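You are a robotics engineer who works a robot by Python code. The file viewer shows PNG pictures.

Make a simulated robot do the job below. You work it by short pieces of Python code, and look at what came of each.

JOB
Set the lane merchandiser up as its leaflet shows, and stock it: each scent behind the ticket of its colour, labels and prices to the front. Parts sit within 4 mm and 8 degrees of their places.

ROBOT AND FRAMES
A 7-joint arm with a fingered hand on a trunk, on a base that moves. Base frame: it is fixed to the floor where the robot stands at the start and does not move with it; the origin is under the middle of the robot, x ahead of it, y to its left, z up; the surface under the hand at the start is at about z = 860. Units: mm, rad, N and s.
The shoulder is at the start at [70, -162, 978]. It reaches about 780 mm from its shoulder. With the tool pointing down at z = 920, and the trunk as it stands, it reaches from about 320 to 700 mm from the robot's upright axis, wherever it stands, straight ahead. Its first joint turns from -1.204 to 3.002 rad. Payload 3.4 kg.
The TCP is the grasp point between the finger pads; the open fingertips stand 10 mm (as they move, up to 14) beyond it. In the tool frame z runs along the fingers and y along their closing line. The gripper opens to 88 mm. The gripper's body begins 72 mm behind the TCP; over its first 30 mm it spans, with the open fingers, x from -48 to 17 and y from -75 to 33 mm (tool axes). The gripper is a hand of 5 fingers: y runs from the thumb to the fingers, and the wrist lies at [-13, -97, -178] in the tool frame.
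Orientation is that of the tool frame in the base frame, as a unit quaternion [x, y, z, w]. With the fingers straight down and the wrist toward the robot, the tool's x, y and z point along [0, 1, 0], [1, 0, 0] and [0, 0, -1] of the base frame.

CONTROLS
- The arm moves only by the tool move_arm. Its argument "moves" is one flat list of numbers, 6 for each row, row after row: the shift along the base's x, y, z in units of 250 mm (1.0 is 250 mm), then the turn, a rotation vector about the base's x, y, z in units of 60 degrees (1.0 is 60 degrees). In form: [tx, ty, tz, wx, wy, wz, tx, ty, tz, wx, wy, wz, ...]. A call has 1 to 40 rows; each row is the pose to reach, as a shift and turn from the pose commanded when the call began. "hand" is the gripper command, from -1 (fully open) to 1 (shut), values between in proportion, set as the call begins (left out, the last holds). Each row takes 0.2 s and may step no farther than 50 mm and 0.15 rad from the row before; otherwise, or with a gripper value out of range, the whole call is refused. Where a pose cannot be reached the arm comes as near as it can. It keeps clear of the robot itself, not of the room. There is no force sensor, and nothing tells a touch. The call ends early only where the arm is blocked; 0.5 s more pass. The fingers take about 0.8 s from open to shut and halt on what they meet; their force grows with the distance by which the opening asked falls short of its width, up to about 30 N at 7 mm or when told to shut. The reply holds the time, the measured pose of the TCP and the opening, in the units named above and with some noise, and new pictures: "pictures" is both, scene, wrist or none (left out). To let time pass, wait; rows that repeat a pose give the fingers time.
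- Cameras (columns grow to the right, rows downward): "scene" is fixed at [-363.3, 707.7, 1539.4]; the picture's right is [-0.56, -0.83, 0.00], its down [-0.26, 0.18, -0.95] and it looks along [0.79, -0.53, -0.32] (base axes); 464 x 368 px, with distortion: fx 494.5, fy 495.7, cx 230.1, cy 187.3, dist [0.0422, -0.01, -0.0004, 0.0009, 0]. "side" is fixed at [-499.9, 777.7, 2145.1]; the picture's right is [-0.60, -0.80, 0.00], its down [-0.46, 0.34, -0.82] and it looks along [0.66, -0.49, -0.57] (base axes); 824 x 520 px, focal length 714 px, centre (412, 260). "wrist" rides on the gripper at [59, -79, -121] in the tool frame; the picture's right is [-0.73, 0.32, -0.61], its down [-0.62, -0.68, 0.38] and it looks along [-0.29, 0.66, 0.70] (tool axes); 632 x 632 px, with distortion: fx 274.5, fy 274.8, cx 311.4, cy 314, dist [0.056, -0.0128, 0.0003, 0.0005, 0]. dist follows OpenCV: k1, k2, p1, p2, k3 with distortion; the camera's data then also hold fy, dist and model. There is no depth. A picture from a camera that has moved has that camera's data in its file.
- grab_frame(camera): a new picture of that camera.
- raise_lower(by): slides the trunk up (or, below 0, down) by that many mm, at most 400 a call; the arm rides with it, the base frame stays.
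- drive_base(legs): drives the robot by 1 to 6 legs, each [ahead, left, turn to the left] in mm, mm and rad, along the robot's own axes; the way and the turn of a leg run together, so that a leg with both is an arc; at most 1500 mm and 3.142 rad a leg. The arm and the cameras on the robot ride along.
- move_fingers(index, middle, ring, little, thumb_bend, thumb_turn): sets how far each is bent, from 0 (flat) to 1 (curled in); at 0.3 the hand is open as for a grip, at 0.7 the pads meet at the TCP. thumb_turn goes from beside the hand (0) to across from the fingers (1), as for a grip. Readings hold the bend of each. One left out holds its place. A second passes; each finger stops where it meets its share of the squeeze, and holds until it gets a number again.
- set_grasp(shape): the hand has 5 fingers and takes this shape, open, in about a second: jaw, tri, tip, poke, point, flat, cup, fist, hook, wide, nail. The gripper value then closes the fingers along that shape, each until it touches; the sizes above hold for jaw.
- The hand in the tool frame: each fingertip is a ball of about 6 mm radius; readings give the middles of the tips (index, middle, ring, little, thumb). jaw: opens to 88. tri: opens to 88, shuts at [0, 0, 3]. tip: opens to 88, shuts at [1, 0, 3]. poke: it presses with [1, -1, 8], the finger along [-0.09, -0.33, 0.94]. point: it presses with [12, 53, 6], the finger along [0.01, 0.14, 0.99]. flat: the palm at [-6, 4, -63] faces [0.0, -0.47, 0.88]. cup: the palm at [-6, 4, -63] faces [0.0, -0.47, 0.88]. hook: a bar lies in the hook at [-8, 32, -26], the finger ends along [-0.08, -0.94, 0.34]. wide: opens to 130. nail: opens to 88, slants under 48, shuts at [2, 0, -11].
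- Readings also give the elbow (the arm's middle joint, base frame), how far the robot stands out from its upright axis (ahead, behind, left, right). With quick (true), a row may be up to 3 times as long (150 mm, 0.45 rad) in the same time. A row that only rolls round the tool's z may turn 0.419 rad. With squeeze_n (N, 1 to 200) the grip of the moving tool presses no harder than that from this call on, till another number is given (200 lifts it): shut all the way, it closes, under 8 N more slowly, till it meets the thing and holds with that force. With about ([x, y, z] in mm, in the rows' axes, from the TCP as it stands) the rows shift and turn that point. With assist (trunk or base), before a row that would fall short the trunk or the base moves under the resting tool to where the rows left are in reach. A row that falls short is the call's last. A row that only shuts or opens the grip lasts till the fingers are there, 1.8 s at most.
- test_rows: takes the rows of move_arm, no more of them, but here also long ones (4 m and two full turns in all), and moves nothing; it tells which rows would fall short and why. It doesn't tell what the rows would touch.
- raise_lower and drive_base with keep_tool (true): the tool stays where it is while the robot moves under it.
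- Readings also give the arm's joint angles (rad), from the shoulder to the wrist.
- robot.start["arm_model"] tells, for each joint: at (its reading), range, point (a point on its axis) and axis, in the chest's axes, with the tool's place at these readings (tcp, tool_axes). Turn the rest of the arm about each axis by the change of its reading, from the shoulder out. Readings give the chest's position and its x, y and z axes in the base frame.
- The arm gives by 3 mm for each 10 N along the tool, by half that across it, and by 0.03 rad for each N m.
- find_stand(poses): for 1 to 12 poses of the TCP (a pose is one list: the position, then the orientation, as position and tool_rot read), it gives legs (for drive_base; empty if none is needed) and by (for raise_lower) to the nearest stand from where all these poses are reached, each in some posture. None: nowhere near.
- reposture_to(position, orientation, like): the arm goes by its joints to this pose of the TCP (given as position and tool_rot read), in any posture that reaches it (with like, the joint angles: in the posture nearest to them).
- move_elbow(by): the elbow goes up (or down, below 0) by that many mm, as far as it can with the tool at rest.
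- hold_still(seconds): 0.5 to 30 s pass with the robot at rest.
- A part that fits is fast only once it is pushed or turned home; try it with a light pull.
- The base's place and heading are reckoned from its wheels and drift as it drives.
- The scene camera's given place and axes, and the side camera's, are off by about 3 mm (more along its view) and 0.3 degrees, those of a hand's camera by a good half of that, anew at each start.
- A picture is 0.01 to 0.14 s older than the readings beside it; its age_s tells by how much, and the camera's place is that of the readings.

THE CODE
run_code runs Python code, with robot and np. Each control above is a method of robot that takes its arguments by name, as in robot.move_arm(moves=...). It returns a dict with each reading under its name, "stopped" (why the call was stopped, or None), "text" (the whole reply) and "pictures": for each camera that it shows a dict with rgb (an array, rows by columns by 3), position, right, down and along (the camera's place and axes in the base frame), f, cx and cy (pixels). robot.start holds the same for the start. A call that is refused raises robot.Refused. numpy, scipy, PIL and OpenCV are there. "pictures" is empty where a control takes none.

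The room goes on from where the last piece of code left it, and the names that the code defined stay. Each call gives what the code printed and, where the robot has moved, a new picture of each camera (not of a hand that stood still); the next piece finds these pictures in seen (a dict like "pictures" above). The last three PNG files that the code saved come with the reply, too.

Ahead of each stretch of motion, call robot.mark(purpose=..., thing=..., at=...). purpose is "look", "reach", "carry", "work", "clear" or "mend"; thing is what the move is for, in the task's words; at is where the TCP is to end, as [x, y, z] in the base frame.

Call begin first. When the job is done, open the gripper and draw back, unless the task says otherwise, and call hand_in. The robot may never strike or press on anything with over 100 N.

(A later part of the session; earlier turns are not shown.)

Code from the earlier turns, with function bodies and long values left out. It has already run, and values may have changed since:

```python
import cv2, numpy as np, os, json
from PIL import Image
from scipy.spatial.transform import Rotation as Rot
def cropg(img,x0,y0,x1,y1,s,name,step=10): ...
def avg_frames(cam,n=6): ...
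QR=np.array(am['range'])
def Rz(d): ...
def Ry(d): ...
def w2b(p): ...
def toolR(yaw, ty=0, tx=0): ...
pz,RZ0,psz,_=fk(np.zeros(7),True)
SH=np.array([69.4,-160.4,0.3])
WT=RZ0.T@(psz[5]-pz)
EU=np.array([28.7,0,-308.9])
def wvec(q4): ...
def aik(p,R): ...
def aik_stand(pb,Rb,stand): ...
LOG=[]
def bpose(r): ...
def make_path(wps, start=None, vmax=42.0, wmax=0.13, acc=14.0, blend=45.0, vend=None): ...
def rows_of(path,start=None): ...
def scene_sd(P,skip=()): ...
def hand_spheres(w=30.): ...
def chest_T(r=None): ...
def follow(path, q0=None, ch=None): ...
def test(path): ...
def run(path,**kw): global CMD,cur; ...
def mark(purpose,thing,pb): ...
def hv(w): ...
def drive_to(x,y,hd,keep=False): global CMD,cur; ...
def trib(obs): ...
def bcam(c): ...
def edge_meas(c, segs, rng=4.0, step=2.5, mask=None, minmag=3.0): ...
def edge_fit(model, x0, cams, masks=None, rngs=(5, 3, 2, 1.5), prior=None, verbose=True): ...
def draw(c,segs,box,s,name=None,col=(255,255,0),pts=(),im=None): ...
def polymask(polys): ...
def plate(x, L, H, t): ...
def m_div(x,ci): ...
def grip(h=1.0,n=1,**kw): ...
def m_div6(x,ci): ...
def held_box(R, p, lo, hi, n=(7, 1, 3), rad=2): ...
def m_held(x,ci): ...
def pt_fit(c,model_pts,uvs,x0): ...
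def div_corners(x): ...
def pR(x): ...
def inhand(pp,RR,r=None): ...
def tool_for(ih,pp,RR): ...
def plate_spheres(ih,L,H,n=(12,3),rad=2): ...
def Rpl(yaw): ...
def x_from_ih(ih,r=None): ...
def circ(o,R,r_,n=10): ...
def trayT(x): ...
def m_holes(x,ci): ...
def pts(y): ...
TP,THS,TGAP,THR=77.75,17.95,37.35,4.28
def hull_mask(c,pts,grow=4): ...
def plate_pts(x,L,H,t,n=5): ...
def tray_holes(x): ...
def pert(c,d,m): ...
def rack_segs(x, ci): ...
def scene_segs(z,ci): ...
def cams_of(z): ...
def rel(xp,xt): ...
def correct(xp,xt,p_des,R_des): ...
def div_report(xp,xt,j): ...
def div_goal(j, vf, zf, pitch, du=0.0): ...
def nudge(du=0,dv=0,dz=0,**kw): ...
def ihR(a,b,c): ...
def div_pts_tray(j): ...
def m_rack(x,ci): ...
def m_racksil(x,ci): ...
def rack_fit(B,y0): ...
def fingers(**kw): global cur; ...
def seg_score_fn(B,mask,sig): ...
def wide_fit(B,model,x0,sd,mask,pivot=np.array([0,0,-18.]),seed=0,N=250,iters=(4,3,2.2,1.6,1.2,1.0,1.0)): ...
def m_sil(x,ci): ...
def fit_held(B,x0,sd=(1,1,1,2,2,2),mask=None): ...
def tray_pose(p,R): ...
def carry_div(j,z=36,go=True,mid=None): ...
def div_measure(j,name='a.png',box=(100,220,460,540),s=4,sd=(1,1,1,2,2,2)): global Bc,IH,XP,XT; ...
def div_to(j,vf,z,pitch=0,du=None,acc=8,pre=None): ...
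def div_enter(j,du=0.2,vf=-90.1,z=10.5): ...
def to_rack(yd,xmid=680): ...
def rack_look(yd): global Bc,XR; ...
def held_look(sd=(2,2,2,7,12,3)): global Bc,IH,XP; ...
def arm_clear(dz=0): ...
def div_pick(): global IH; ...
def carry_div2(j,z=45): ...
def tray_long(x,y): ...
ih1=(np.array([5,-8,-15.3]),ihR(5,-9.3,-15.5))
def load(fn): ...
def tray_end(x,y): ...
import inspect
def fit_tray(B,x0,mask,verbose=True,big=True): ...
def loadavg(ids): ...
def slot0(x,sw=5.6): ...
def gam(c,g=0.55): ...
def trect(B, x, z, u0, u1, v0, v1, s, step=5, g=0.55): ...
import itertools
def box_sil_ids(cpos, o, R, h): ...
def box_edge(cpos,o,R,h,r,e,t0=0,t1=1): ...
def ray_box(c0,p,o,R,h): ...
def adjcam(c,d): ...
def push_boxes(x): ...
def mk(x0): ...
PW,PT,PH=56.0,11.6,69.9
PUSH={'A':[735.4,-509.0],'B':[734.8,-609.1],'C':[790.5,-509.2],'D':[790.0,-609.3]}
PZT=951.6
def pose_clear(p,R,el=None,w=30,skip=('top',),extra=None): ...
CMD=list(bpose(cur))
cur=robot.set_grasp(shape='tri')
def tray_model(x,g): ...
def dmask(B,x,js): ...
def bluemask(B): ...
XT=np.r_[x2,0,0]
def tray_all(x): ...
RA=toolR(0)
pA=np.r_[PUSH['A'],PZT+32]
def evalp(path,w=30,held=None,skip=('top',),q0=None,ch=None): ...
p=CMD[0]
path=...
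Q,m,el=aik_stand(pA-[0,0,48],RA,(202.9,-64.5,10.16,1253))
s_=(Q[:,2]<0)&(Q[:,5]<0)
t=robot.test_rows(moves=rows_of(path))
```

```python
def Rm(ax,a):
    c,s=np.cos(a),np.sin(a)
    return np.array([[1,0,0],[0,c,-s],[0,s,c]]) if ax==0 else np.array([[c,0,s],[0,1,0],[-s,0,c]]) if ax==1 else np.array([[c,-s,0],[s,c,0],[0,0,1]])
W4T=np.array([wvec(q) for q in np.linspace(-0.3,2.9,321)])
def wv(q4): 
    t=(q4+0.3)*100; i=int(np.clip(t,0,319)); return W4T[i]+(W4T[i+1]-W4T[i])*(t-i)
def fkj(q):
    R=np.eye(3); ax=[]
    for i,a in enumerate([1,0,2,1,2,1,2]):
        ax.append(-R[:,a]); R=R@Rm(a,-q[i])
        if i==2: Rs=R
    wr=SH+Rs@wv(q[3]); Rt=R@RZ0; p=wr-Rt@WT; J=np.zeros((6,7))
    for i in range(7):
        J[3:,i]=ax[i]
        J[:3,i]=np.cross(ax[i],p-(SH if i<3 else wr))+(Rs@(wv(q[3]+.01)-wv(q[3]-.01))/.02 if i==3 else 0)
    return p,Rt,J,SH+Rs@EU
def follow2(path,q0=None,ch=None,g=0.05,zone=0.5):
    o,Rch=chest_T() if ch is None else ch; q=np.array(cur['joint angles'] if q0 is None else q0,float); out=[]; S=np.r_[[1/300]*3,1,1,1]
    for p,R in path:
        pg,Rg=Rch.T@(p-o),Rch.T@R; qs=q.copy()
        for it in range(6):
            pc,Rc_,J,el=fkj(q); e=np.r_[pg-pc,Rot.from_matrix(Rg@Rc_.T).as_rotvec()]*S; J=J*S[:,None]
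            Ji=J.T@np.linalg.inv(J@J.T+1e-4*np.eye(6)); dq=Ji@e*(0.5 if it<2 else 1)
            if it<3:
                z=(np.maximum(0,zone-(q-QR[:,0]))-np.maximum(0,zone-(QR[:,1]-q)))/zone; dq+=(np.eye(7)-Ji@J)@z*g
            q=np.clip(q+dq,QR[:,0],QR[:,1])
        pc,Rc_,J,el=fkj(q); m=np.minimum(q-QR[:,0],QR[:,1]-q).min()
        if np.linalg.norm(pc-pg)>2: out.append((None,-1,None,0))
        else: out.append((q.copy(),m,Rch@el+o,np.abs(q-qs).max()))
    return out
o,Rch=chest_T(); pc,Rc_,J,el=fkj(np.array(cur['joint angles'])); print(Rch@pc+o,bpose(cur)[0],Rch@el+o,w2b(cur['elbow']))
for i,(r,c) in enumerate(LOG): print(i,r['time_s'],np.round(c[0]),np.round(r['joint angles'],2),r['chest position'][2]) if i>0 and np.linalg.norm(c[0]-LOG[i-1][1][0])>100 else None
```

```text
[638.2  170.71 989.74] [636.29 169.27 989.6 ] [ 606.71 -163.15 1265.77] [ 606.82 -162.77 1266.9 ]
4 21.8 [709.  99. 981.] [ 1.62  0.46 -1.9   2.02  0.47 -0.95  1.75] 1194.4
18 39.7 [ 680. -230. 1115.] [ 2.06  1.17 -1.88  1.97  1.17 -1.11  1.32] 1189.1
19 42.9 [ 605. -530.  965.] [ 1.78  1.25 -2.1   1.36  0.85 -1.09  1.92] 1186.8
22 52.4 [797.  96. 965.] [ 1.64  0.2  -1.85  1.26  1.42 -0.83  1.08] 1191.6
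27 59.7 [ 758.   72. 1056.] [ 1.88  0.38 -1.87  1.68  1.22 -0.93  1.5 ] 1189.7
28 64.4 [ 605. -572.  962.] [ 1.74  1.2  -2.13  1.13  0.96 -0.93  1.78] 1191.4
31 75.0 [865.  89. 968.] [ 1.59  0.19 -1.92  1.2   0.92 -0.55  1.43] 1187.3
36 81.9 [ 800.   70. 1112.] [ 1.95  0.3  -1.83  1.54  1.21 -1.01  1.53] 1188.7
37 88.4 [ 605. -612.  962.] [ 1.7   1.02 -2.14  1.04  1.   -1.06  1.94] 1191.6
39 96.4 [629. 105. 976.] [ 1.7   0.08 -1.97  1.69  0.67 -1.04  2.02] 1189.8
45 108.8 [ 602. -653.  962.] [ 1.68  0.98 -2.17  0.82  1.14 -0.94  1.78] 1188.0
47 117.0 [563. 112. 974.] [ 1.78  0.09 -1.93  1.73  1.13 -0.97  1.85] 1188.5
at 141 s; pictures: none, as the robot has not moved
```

```python
r46,c46=LOG[46]; r47,c47=LOG[47]; p=c46[0]; pS,RS=c47
Rpl_=lambda yaw: tool_for(ih1,[0,0,0],Rz(yaw))[1]
pth=make_path([(p+[0,0,60],c46[1],30),([603,p[1]+50,1085],Rpl_(8),70),([630,-250,1128],Rpl_(55),120),([pS[0],85,1125],RS,70),(pS+[0,0,25],RS,20),(pS,RS)],start=c46,acc=13)
print('real',np.round(r47['joint angles'],2))
for g,zone in[(0,.5),(.02,.5),(.05,.5),(.02,.8),(.05,.8),(.1,.8),(.02,1.3),(.05,1.3)]:
    F=follow2(pth,r46['joint angles'],chest_T(r46),g,zone); print(g,zone,F[-1][0])
p=CMD[0]
path=make_path([(p+[0,-25,70],CMD[1],60),([675,0,1095],toolR(70,-8),110),([695,-330,1100],toolR(35,-10),110),([730,-505,1062],toolR(5),50),(pA,RA)],acc=13)
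for g,zone in[(.02,.5),(.05,.8)]:
    for (pp_,R_),F in list(zip(path,follow2(path,None,None,g,zone)))[::2]: print(pp_.round(),F[0],round(F[1],2),None if F[2] is None else F[2].round(),round(F[3],2))
```

```text
real [ 1.78  0.09 -1.93  1.73  1.13 -0.97  1.85]
0 0.5 [ 1.78  0.09 -1.93  1.73  1.13 -0.97  1.84]
0.02 0.5 [ 1.84  0.07 -2.01  1.73  1.17 -0.89  1.89]
0.05 0.5 [ 1.9   0.04 -2.08  1.73  1.19 -0.82  1.93]
0.02 0.8 [ 1.82  0.08 -1.99  1.73  1.16 -0.92  1.87]
0.05 0.8 [ 1.86  0.06 -2.03  1.73  1.17 -0.87  1.9 ]
0.1 0.8 [ 1.86  0.06 -2.04  1.73  1.18 -0.87  1.9 ]
0.02 1.3 [ 1.71  0.12 -1.85  1.73  1.1  -1.05  1.8 ]
0.05 1.3 [ 1.71  0.12 -1.86  1.73  1.1  -1.04  1.8 ]
[636. 167. 997.] [ 1.67  0.12 -1.97  1.73  0.99 -0.89  1.9 ] 0.52 [ 607. -168. 1271.] 0.03
[ 638.  144. 1046.] [ 1.79  0.21 -1.94  1.83  1.1  -0.9   1.82] 0.51 [ 605. -195. 1309.] 0.08
[ 647.  103. 1070.] [ 1.89  0.33 -1.97  1.92  1.16 -0.82  1.51] 0.59 [ 599. -234. 1335.] 0.15
[ 657.   68. 1078.] [ 1.95  0.43 -2.03  1.97  1.21 -0.73  1.19] 0.53 [ 590. -266. 1349.] 0.17
[ 667.   27. 1087.] [ 2.03  0.54 -2.1   2.01  1.3  -0.64  0.81] 0.46 [ 577. -300. 1362.] 0.2
[ 678.  -54. 1095.] [ 2.12  0.77 -2.19  2.12  1.35 -0.63  0.51] 0.37 [ 544. -369. 1363.] 0.12
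[ 683. -138. 1097.] [ 2.2   1.03 -2.27  2.18  1.36 -0.71  0.4 ] 0.3 [ 498. -433. 1343.] 0.13
[ 688. -222. 1098.] [ 2.28  1.29 -2.3   2.18  1.38 -0.84  0.26] 0.26 [ 444. -481. 1308.] 0.13
[ 695. -305. 1096.] [ 2.33  1.51 -2.28  2.09  1.41 -0.96  0.11] 0.29 [ 396. -506. 1267.] 0.1
[ 707. -388. 1087.] [ 2.32  1.63 -2.24  1.91  1.43 -1.01  0.02] 0.32 [ 369. -514. 1241.] 0.1
[ 723. -468. 1069.] [ 2.29  1.65 -2.25  1.64  1.5  -0.95 -0.01] 0.32 [ 366. -514. 1238.] 0.14
[ 733. -508. 1012.] [ 2.15  1.58 -2.37  1.46  1.56 -0.71  0.05] 0.2 [ 381. -511. 1245.] 0.14
[ 735. -509.  984.] [ 2.04  1.54 -2.39  1.44  1.57 -0.58  0.1 ] 0.17 [ 391. -508. 1248.] 0.04
[636. 167. 997.] [ 1.66  0.12 -1.97  1.73  0.99 -0.89  1.9 ] 0.52 [ 607. -168. 1270.] 0.03
[ 638.  144. 1046.] [ 1.78  0.21 -1.93  1.83  1.1  -0.91  1.81] 0.5 [ 605. -195. 1307.] 0.08
[ 647.  103. 1070.] [ 1.88  0.33 -1.97  1.92  1.16 -0.83  1.51] 0.59 [ 599. -235. 1334.] 0.15
[ 657.   68. 1078.] [ 1.94  0.43 -2.02  1.97  1.21 -0.74  1.18] 0.54 [ 591. -267. 1346.] 0.17
[ 667.   27. 1087.] [ 1.99  0.55 -2.06  2.01  1.29 -0.68  0.79] 0.5 [ 579. -304. 1353.] 0.2
[ 678.  -54. 1095.] [ 2.05  0.8  -2.1   2.12  1.34 -0.7   0.49] 0.4 [ 546. -375. 1347.] 0.13
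[ 683. -138. 1097.] [ 2.09  1.07 -2.12  2.18  1.35 -0.79  0.38] 0.33 [ 499. -438. 1324.] 0.13
[ 688. -222. 1098.] [ 2.12  1.32 -2.11  2.18  1.37 -0.9   0.24] 0.34 [ 444. -483. 1293.] 0.12
[ 695. -305. 1096.] [ 2.11  1.52 -2.05  2.09  1.4  -0.98  0.11] 0.43 [ 396. -506. 1263.] 0.09
[ 707. -388. 1087.] [ 2.07  1.63 -2.    1.91  1.44 -0.99  0.03] 0.43 [ 369. -514. 1246.] 0.1
[ 723. -468. 1069.] [ 2.    1.63 -1.99  1.64  1.52 -0.93 -0.01] 0.49 [ 366. -514. 1245.] 0.14
[ 733. -508. 1012.] [ 1.84  1.58 -2.06  1.46  1.56 -0.71  0.05] 0.5 [ 381. -511. 1246.] 0.12
[ 735. -509.  984.] [ 1.73  1.54 -2.06  1.44  1.56 -0.6   0.1 ] 0.5 [ 390. -508. 1244.] 0.04
at 141 s; pictures: none, as the robot has not moved
```

```python
follow_old=follow
def follow(path,q0=None,ch=None): return follow2(path,q0,ch,0.04,0.3)
def push_place(k,ty): return trayT(XT)[0]((k-1.5)*TP,0,PH-16),toolR(85.8,ty)
def go_pick(st,pp,Rp,lift=70):
    p=st[0]; return make_path([(p+[0,-10,lift],st[1],50),([min(max(p[0],660),700),0,1098],toolR(70,-8),110),([690,-330,1102],toolR(28,-10),110),([min(pp[0],735)-4,pp[1]+3,1070],Rp,50),(pp,Rp)],start=st,acc=13)
def go_place(st,pp,Rp):
    p=st[0]; return make_path([(p+[0,0,60],st[1],25),([min(p[0],725),p[1]+5,1130],toolR(3,-4),70),([690,-300,1165],toolR(28,-10),110),([min(max(pp[0],650),720),20,1160],toolR(72,-8),90),(pp+[0,0,60],Rp,40),(pp,Rp)],start=st,acc=13)
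st=CMD; q=None
for nm,k,ty in(('A',0,0),('B',1,0),('C',2,0),('D',3,-20)):
    g=np.r_[PUSH[nm],PZT-16]; Rg=toolR(0,ty)
    P1=go_pick(st,g+[0,0,48],Rg); P1+=make_path([(g,Rg)],start=P1[-1]); e=evalp(P1,34,q0=q); print(nm,'pick',e); q=e['qe']
    pl,Rl=push_place(k,ty); HD=np.c_[(np.array([[a,0,b] for a in(-26,0,26) for b in(-14,20,52)]+[[-18,0,68],[18,0,68]])@Ry(ty)),[6]*11]
    P2=go_place(P1[-1],pl+[0,0,45],Rl); P2+=make_path([(pl,Rl)],start=P2[-1]); e=evalp(P2,12,HD,q0=q); print(nm,'place',e); q=e['qe']; st=P2[-1]
```

```text
A pick {'cl': 27, 'k': 'green2', 'm': np.float64(0.12), 'dq': np.float64(0.18), 'q2': np.float64(1.66), 'n': 30, 'qe': array([ 1.81,  1.45, -2.38,  1.36,  1.69, -0.38,  0.07])}
A place {'cl': 22, 'k': 'ledge', 'm': np.float64(0.19), 'dq': np.float64(0.17), 'q2': np.float64(1.63), 'n': 29, 'qe': array([ 1.51,  0.26, -1.97,  1.77,  1.16, -0.56,  0.4 ])}
B pick {'cl': 28, 'k': 'ledge', 'm': np.float64(0.21), 'dq': np.float64(0.23), 'q2': np.float64(1.68), 'n': 29, 'qe': array([ 1.44,  1.34, -2.14,  0.78,  2.66, -0.57, -0.91])}
B place {'cl': 25, 'k': 'ledge', 'm': np.float64(0.18), 'dq': np.float64(0.26), 'q2': np.float64(1.65), 'n': 31, 'qe': array([ 1.47,  0.26, -1.9 ,  1.46,  1.62, -0.57, -0.17])}
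C pick {'cl': 12, 'k': 'yel2', 'm': np.float64(0.29), 'dq': np.float64(0.17), 'q2': np.float64(1.65), 'n': 27, 'qe': array([ 1.57,  1.26, -2.18,  1.07,  2.04, -0.41, -0.21])}
C place {'cl': 7, 'k': 'ledge', 'm': np.float64(0.19), 'dq': np.float64(0.18), 'q2': np.float64(1.62), 'n': 29, 'qe': array([ 1.39,  0.17, -1.75,  1.01,  1.93, -0.75, -0.68])}
D pick {'cl': 14, 'k': 'yel2', 'm': np.float64(0.25), 'dq': np.float64(0.25), 'q2': np.float64(1.68), 'n': 29, 'qe': array([ 1.5 ,  1.2 , -2.22,  0.83,  1.88, -0.33, -0.27])}
D place {'cl': 8, 'k': 'ledge', 'm': np.float64(0.18), 'dq': np.float64(0.18), 'q2': np.float64(1.65), 'n': 32, 'qe': array([ 1.39,  0.12, -1.79,  0.86,  1.75, -0.56, -0.79])}
at 141 s; pictures: none, as the robot has not moved
```

```python
path=go_pick(CMD,pA,RA); e=evalp(path,40); print(e)
mark('reach','pusher',np.r_[PUSH['A'],PZT-16])
if test(path) and e['cl']>15: run(path,hand=hv(36)); print(cur['fingertips'])
Bc=bcam(avg_frames('wrist',3))
```

```text
{'cl': 27, 'k': 'green2', 'm': np.float64(0.12), 'dq': np.float64(0.18), 'q2': np.float64(1.66), 'n': 26, 'qe': array([ 2.07,  1.53, -2.42,  1.44,  1.57, -0.58,  0.1 ])}
  test: every row is in reach
t 148.3 stop None b [ 734.7 -508.6  982.3] err [-0.7  0.4 -1.3] [0.   0.   0.35] w 36.3 q [ 1.87  1.54 -2.2   1.44  1.55 -0.59  0.11] el [ 390. -509. 1244.] ch 1252.3
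[[7.2, 24.7, 2.2], [-7.3, 24.5, 3.0], [-20.5, -6.0, -46.0], [-31.4, -6.7, -50.8], [-0.2, -24.5, 2.2]]
at 148 s; pictures: scene, wrist, side
```

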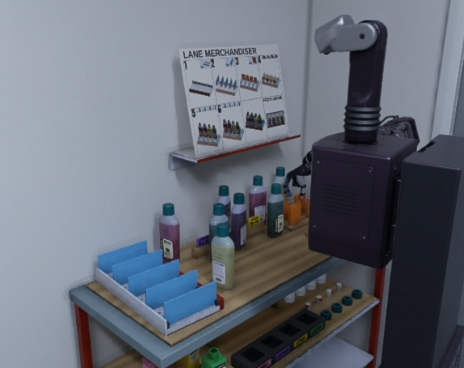

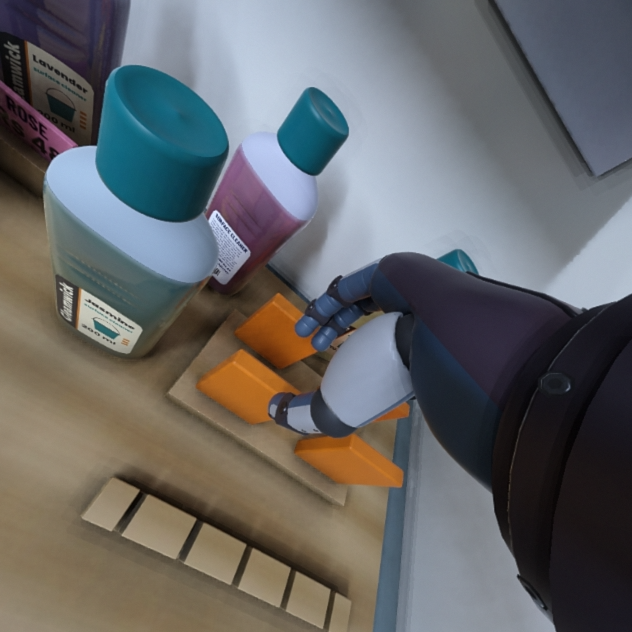

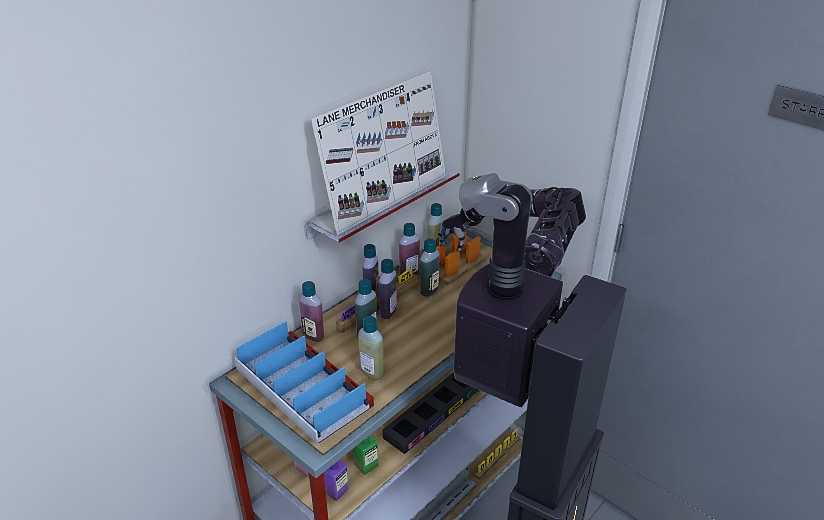

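```python
BG2=Bc
HMT=polymask([[(264,412),(270,392),(300,390),(318,388),(326,362),(312,352),(292,336),(296,315),(312,295),(336,273),(378,254),(410,248),(470,266),(575,305),(632,292),(632,632),(535,632),(500,560),(486,490),(445,455),(412,405),(358,432),(340,442),(300,438),(272,428)]])
PH0=np.array([PW/2,PT/2,PH/2])
def grp_boxes(x,names):
    R=Rz(x[3]); c0=np.array([762.7,-559.1,0])
    return [(R@(np.r_[PUSH[n],PZT-PH/2]-c0)+c0+x[:3],Rz(90+x[3]),PH0) for n in names]
def sil_model(B,boxes,x0,n=4):
    Bx=boxes(x0); cp_=B['position']; l=[]
    for i,(o,R,h) in enumerate(Bx):
        for e in box_sil_ids(cp_,o,R,h):
            for t in range(n):
                s=box_edge(cp_,o,R,h,1.5,e,t/n,(t+1)/n)
                if not any(ray_box(cp_,p,o2,R2,h2+1.5) for j,(o2,R2,h2) in enumerate(Bx) if j!=i for p in s): l.append((i,e,t))
    def model(x,ci=0):
        Bx=boxes(x); return [box_edge(cp_,*Bx[i],1.5,e,t/n,(t+1)/n) for i,e,t in l]
    return model
def grp_fit(B,names,x0=np.zeros(4),mask=None,box=(160,260,440,520)):
    mask=HMT if mask is None else mask; bf=lambda x:grp_boxes(x,names)
    x=edge_fit(sil_model(B,bf,x0),x0,[B],[mask],rngs=(8,5),prior=[8,8,3,1],verbose=False); m=sil_model(B,bf,x)
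    x=edge_fit(m,x,[B],[mask],rngs=(3,2,1.5),prior=[8,8,3,1]); draw(B,m(x),box,4,'a.png'); return x
XG=grp_fit(Bc,'ABCD'); print([b[0].round(1) for b in grp_boxes(XG,'ABCD')])
```

```text
fit [-3.36  0.47  1.37  0.  ] sd [0.04 0.05 0.08 0.03] n 236 med 0.11
[array([ 732. , -508.5,  918. ]), array([ 731.4, -608.6,  918. ]), array([ 787.1, -508.7,  918. ]), array([ 786.6, -608.8,  918. ])]
at 148 s; pictures: a.png
```

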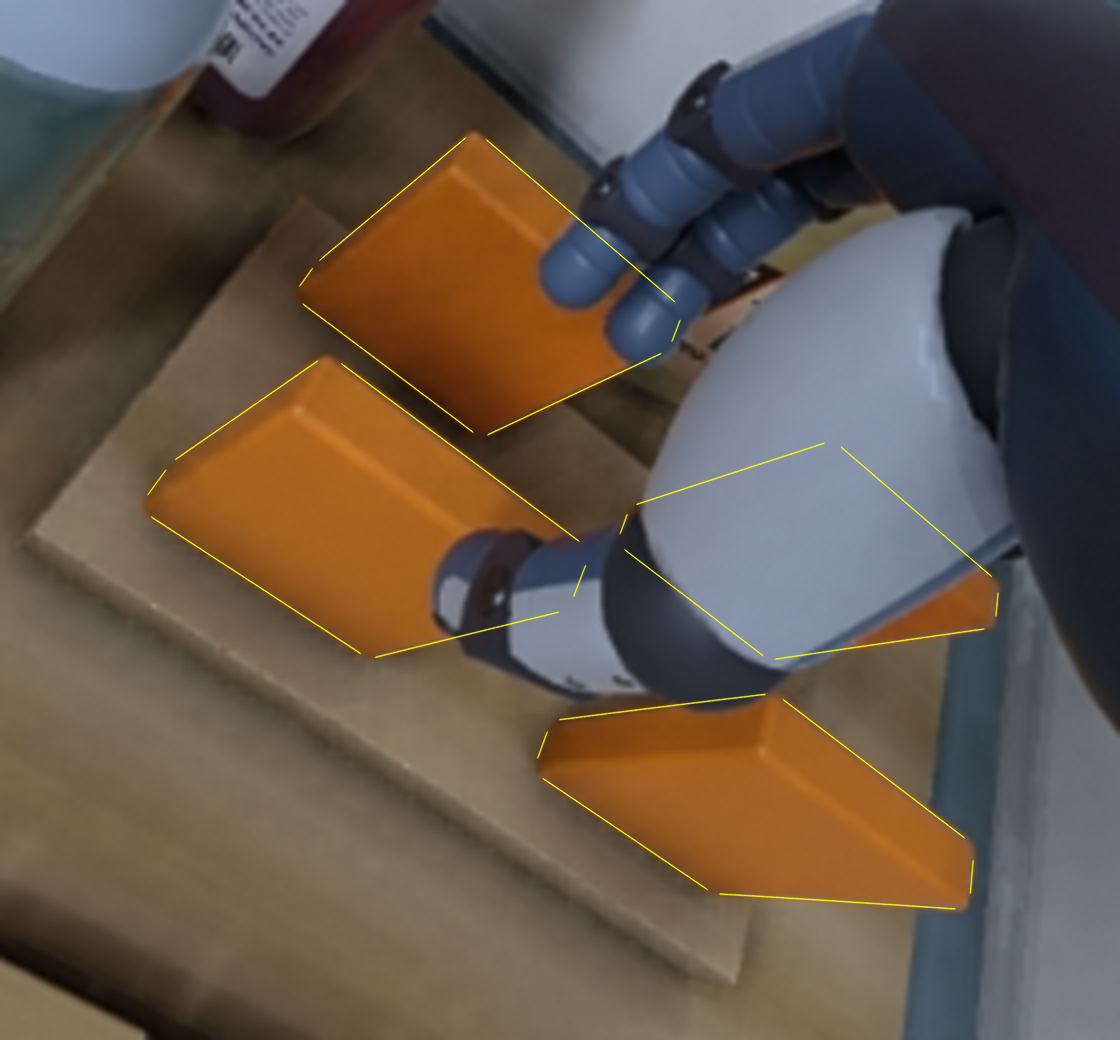

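```python
o_=grp_boxes(XG,'A')[0][0]; g=np.array([o_[0]+0.4,o_[1]-0.3,o_[2]+PH/2-14.5])
run(make_path([([g[0],g[1],g[2]+28],RA,8),(g,RA)],acc=9))
grip(1.0,squeeze_n=20)
Bc=bcam(avg_frames('wrist',3)); cropg(Bc['rgb'],180,270,420,510,5,'a.png');
```

```text
t 149.7 stop None b [ 732.7 -509.2  938.1] err [ 0.2 -0.3 -0.4] [0.   0.   0.35] w 36.3 q [ 1.73  1.47 -2.26  1.38  1.63 -0.4   0.1 ] el [ 406. -503. 1244.] ch 1252.3
t 151.8 stop None b [ 733.1 -508.5  936.8] err [ 0.7  0.4 -1.7] [ 0.07 -0.09  0.51] w 7.7 q [ 1.73  1.47 -2.26  1.39  1.63 -0.4   0.1 ] el [ 405. -502. 1243.] ch 1252.3
  tips [[2.4, 7.4, 2.7], [-11.7, 8.1, 2.8], [-21.6, -6.3, -49.2], [-30.1, -5.7, -53.4], [-1.5, -11.1, 2.1]] [0.68, 0.69, 0.97, 0.98, 0.65, 1.0]
at 152 s; pictures: scene, wrist, side, a.png
```

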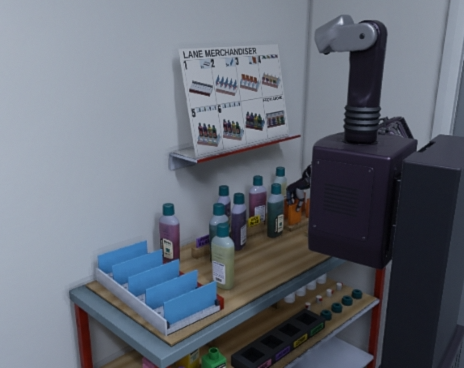

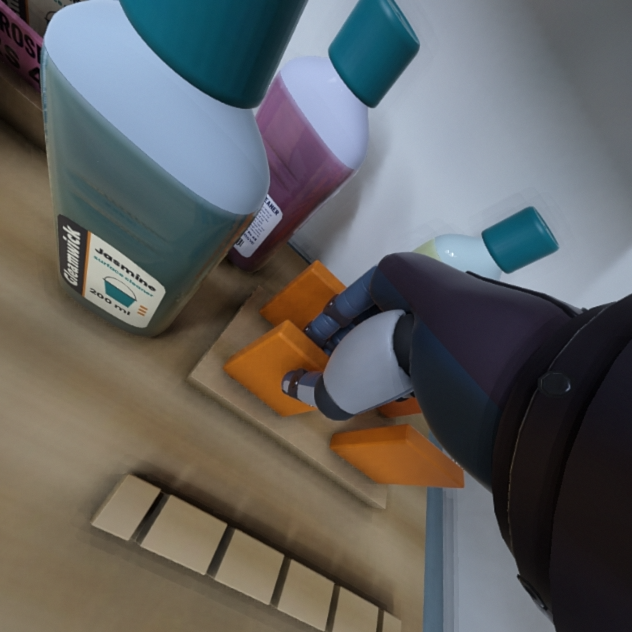

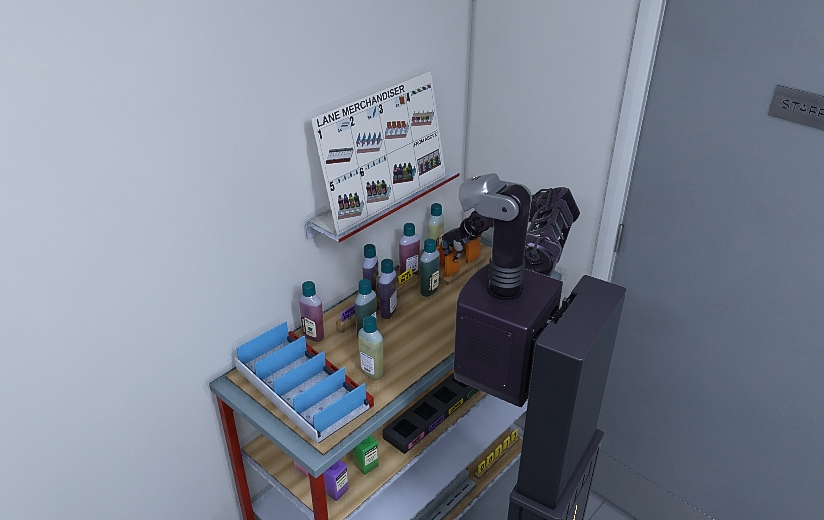

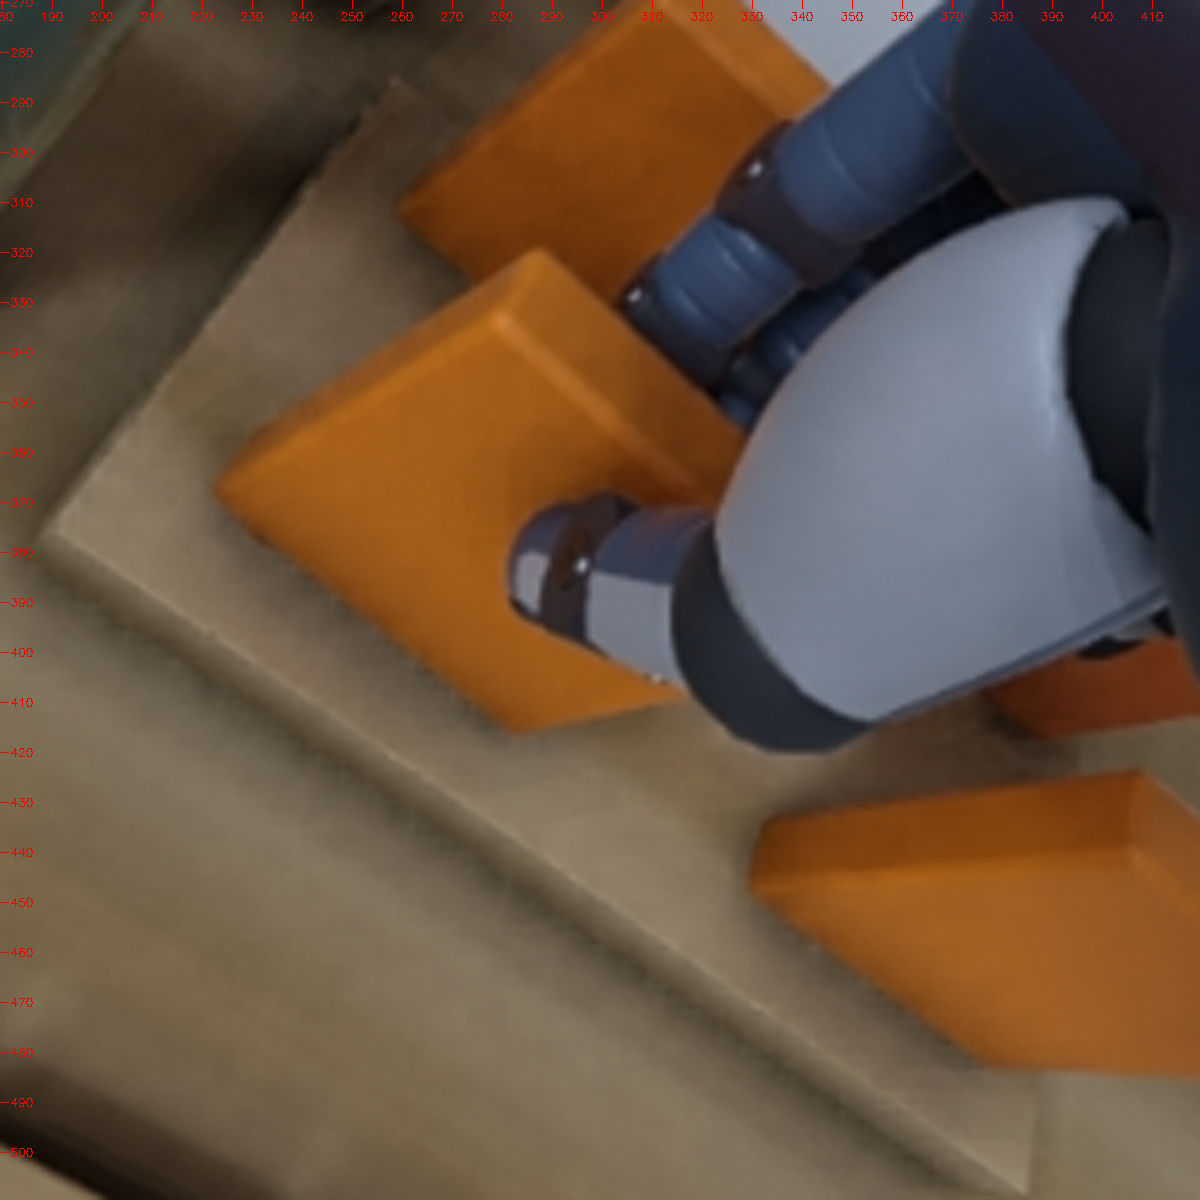

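```python
BP0=Bc
mark('carry','pusher',push_place(0,0)[0])
run(make_path([(CMD[0]+[0,0,28],RA)],acc=4,vmax=9)); print(cur['fingertips'])
Bc=bcam(avg_frames('wrist',3)); cropg(Bc['rgb'],180,270,420,510,5,'a.png');
```

```text
t 153.5 stop None b [ 732.8 -507.8  966.6] err [0.4 1.  0.1] [0.   0.   0.35] w 4.2 q [ 1.8   1.52 -2.2   1.44  1.56 -0.53  0.12] el [ 392. -507. 1244.] ch 1252.3
[[8.7, 2.1, 2.2], [-6.2, 10.3, 4.3], [-20.5, -4.4, -54.3], [-31.5, -4.7, -59.5], [-6.4, -10.0, 0.5]]
at 154 s; pictures: scene, wrist, side, a.png
```

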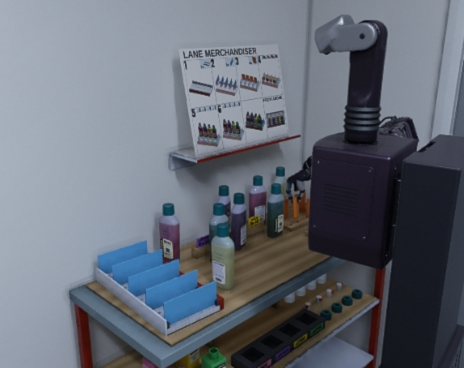

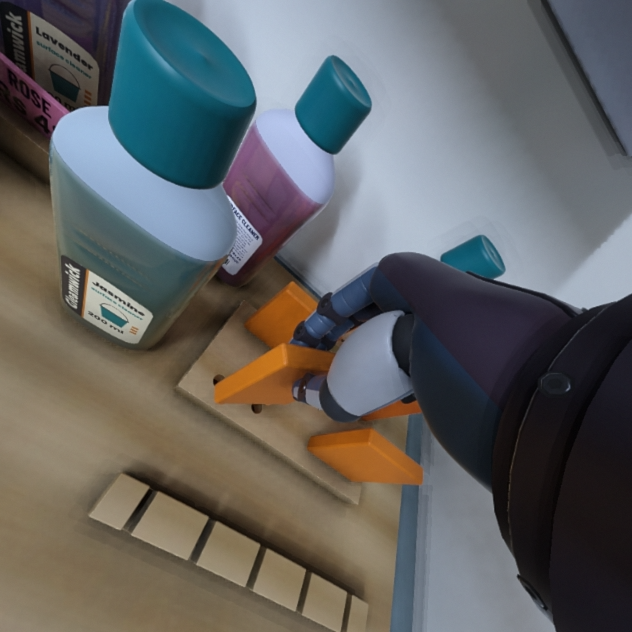

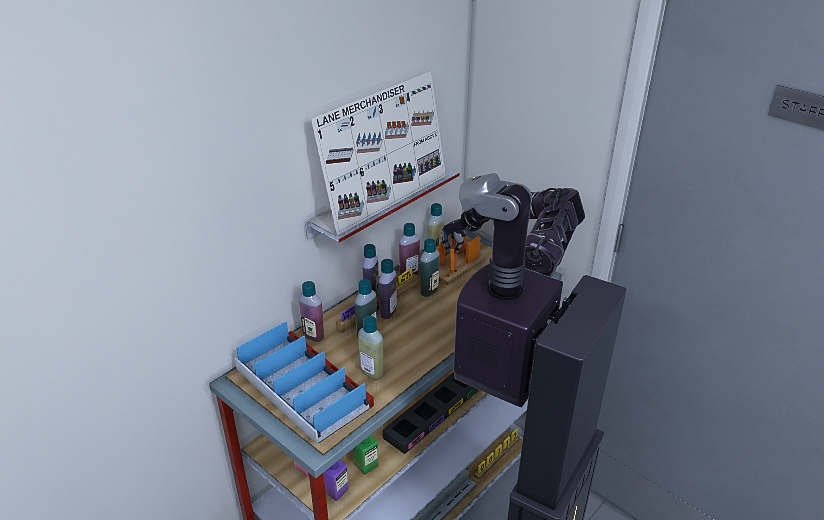

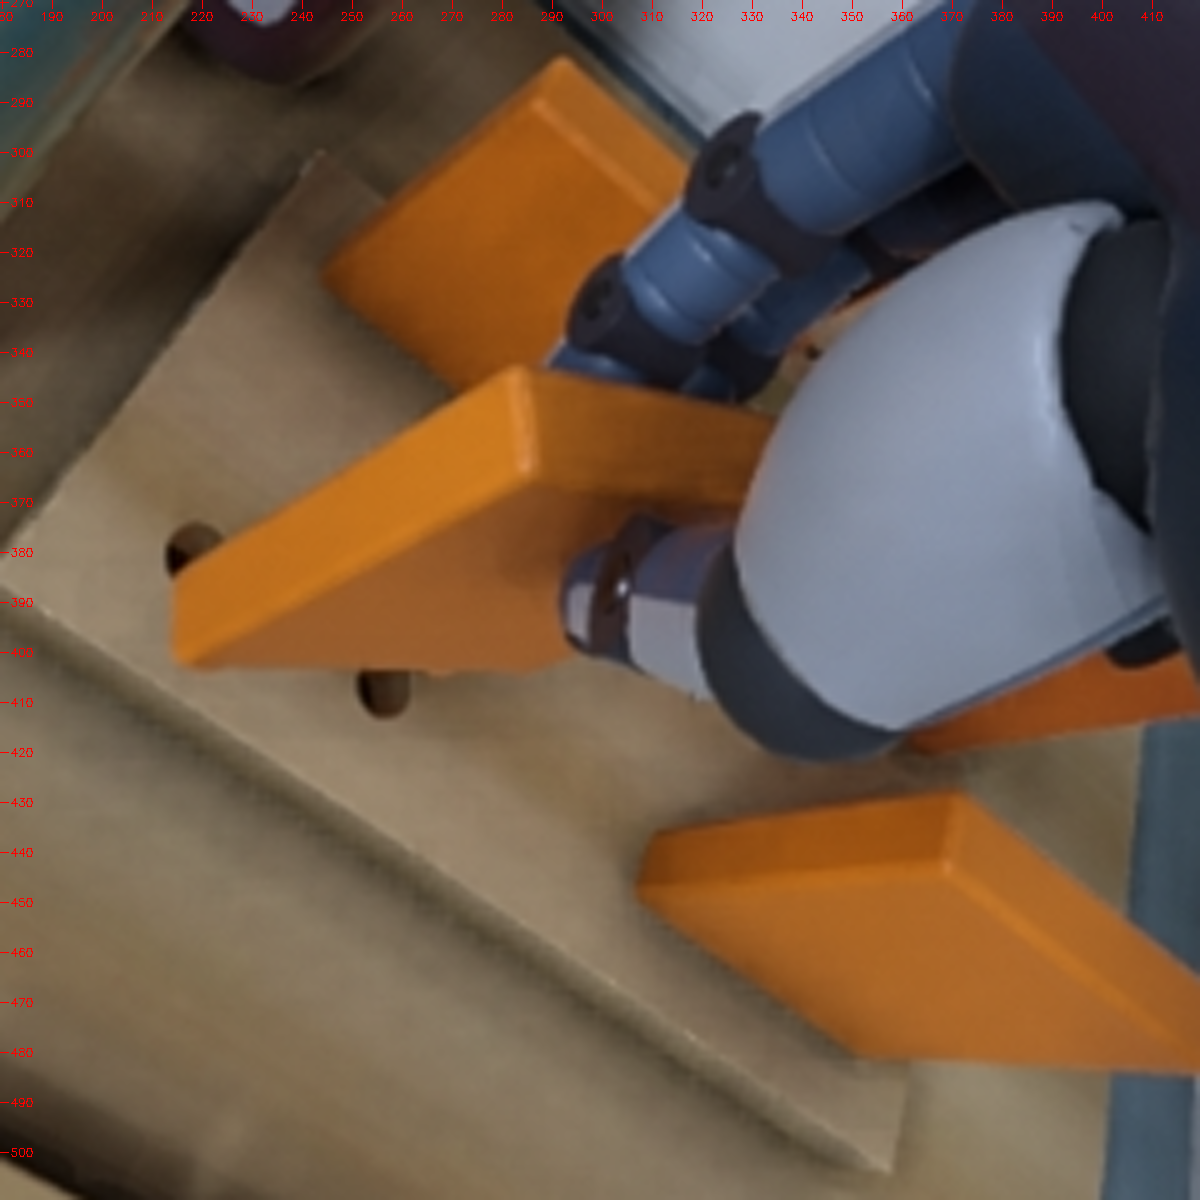

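```python
grip(1.0,squeeze_n=8)
Bc=bcam(avg_frames('wrist',3)); cropg(Bc['rgb'],180,270,420,510,5,'a.png');
```

```text
t 154.2 stop None b [ 732.8 -507.8  966.4] err [ 0.4  1.  -0.1] [0.   0.   0.35] w 6.4 q [ 1.8   1.52 -2.2   1.44  1.56 -0.53  0.12] el [ 392. -507. 1244.] ch 1252.3
  tips [[6.7, 8.8, 3.2], [-8.2, 7.8, 3.1], [-20.5, -4.4, -54.3], [-31.5, -4.7, -59.5], [-1.6, -11.9, 1.3]] [0.68, 0.68, 1.0, 1.0, 0.65, 1.0]
at 154 s; pictures: scene, wrist, side, a.png
```

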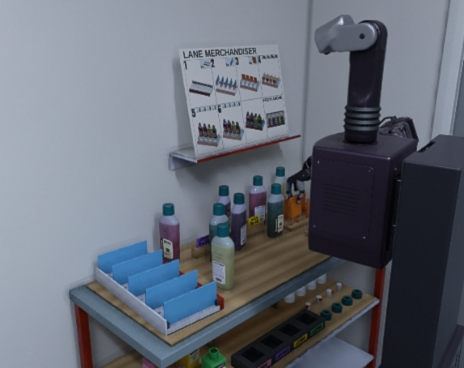

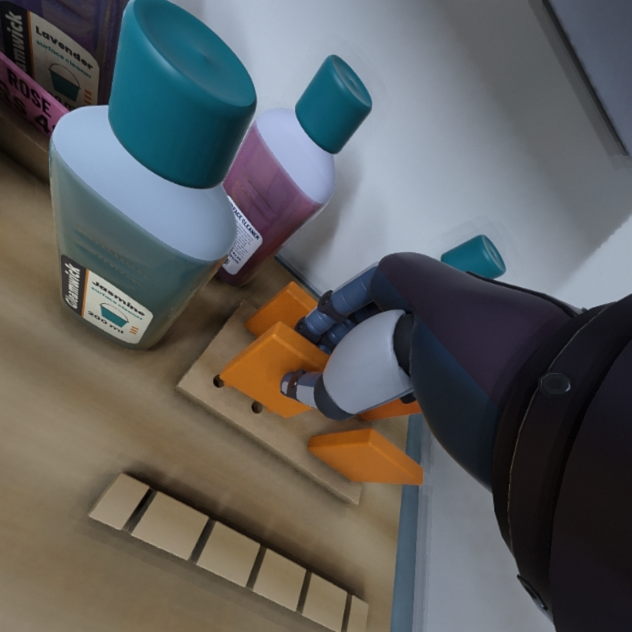

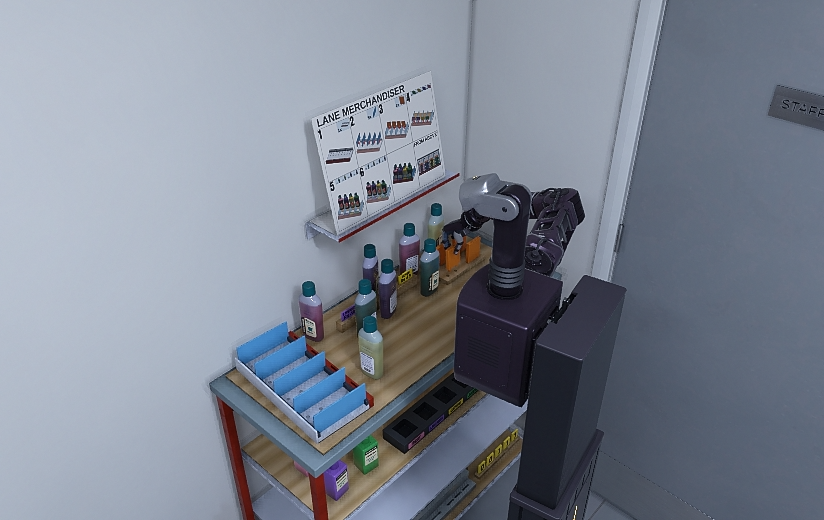

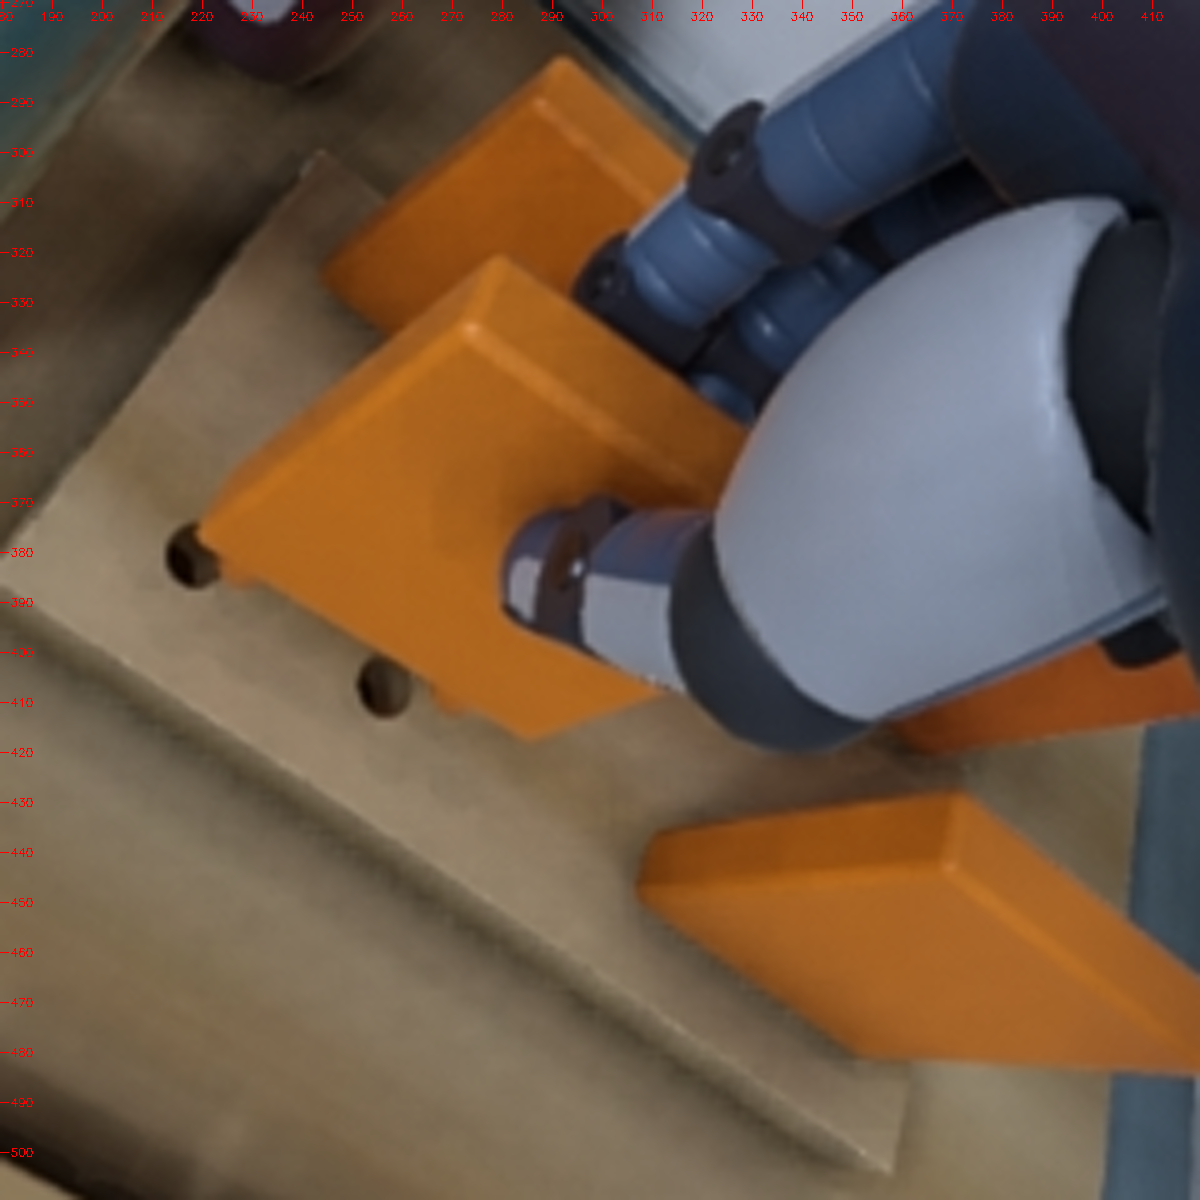

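```python
BP1=Bc
HMP=polymask([[(277,388),(280,372),(298,366),(321,368),(326,356),(310,345),(292,333),(294,318),(312,298),(336,273),(378,254),(410,248),(470,266),(575,305),(632,292),(632,632),(535,632),(500,560),(486,490),(445,455),(412,402),(358,420),(335,424),(312,414),(284,402)]])
# pusher pose x: bottom centre xyz, yaw of the width axis, lean about it, pitch
def pbox(x):
    p,R=pR(x); return [(p+R@[0,0,PH/2],R,PH0)]
def pfit(B,x0,mask=None,rngs=((7,5),(3,2,1.5)),prior=[6,6,3,8,8,5],verbose=True):
    mask=HMP if mask is None else mask; x=np.array(x0,float)
    for i,rg in enumerate(rngs): x=edge_fit(sil_model(B,pbox,x,1),x,[B],[mask],rngs=rg,prior=prior,verbose=verbose and i==len(rngs)-1)
    return x
o_=grp_boxes(XG,'A')[0][0]
X0=pfit(BP0,np.r_[o_-[0,0,PH/2],-90,0,0]); XP=pfit(BP1,np.r_[o_-[0,0,PH/2-29],-90,0,0])
XG1=grp_fit(BP1,'BCD',XG,HMP|hull_mask(BP1,[pR(XP)[0]+pR(XP)[1]@[a*28,b*6,c] for a in(-1,1) for b in(-1,1) for c in(0,70)]))
XG0=grp_fit(BP0,'BCD',XG,HMP|hull_mask(BP0,[pR(X0)[0]+pR(X0)[1]@[a*28,b*6,c] for a in(-1,1) for b in(-1,1) for c in(0,70)]))
print('A seated rel group',X0[:3]-(grp_boxes(XG0,'A')[0][0]-[0,0,PH/2]))
oA=grp_boxes(XG1,'A')[0][0]-[0,0,PH/2]
hm=lambda y,ci:[s for sg in(-1,1) for s in circ(oA+[y[0],y[1]+sg*y[2],0],np.eye(3),y[3],10)]
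yh=edge_fit(hm,[0,0,18,4.4],[BP1],[hull_mask(BP1,[pR(XP)[0]+pR(XP)[1]@[a*28,b*6,c] for a in(-1,1) for b in(-1,1) for c in(0,70)],1)],rngs=(3,2,1.5))
def pegs(x,L,r=4.0):
    p,R=pR(x); return [s for sg in(-1,1) for s in circ(p+R@[sg*THS,0,-L],R,r,12)]
im=draw(gam(BP1),sil_model(BP1,pbox,XP,1)(XP)+hm(yh,0),(200,310,340,430),10)
for L,col in((8,(255,0,0)),(12,(0,255,0)),(16,(0,0,255))): im=draw(BP1,pegs(XP,L),(200,310,340,430),10,col=col,im=im)
Image.fromarray(im).save('a.png')
```

```text
fit [ 734.84 -507.68  882.31  -92.97   -0.05    0.86] sd [0.18 0.13 0.41 0.18 0.2  0.11] n 70 med 0.03
fit [ 729.99 -509.91  909.66  -87.74   -3.12   -2.12] sd [0.17 0.14 0.44 0.21 0.17 0.11] n 71 med 0.05
fit [-2.54  1.1   0.34  0.01] sd [0.08 0.09 0.12 0.05] n 158 med 0.14
fit [-0.82  2.27  0.77 -0.02] sd [0.07 0.06 0.09 0.05] n 159 med 0.19
A seated rel group [ 0.24 -0.96 -0.16]
fit [-0.22  0.28 18.02  4.76] sd [0.18 0.09 0.09 0.12] n 23 med 0.13
at 154 s; pictures: a.png
```

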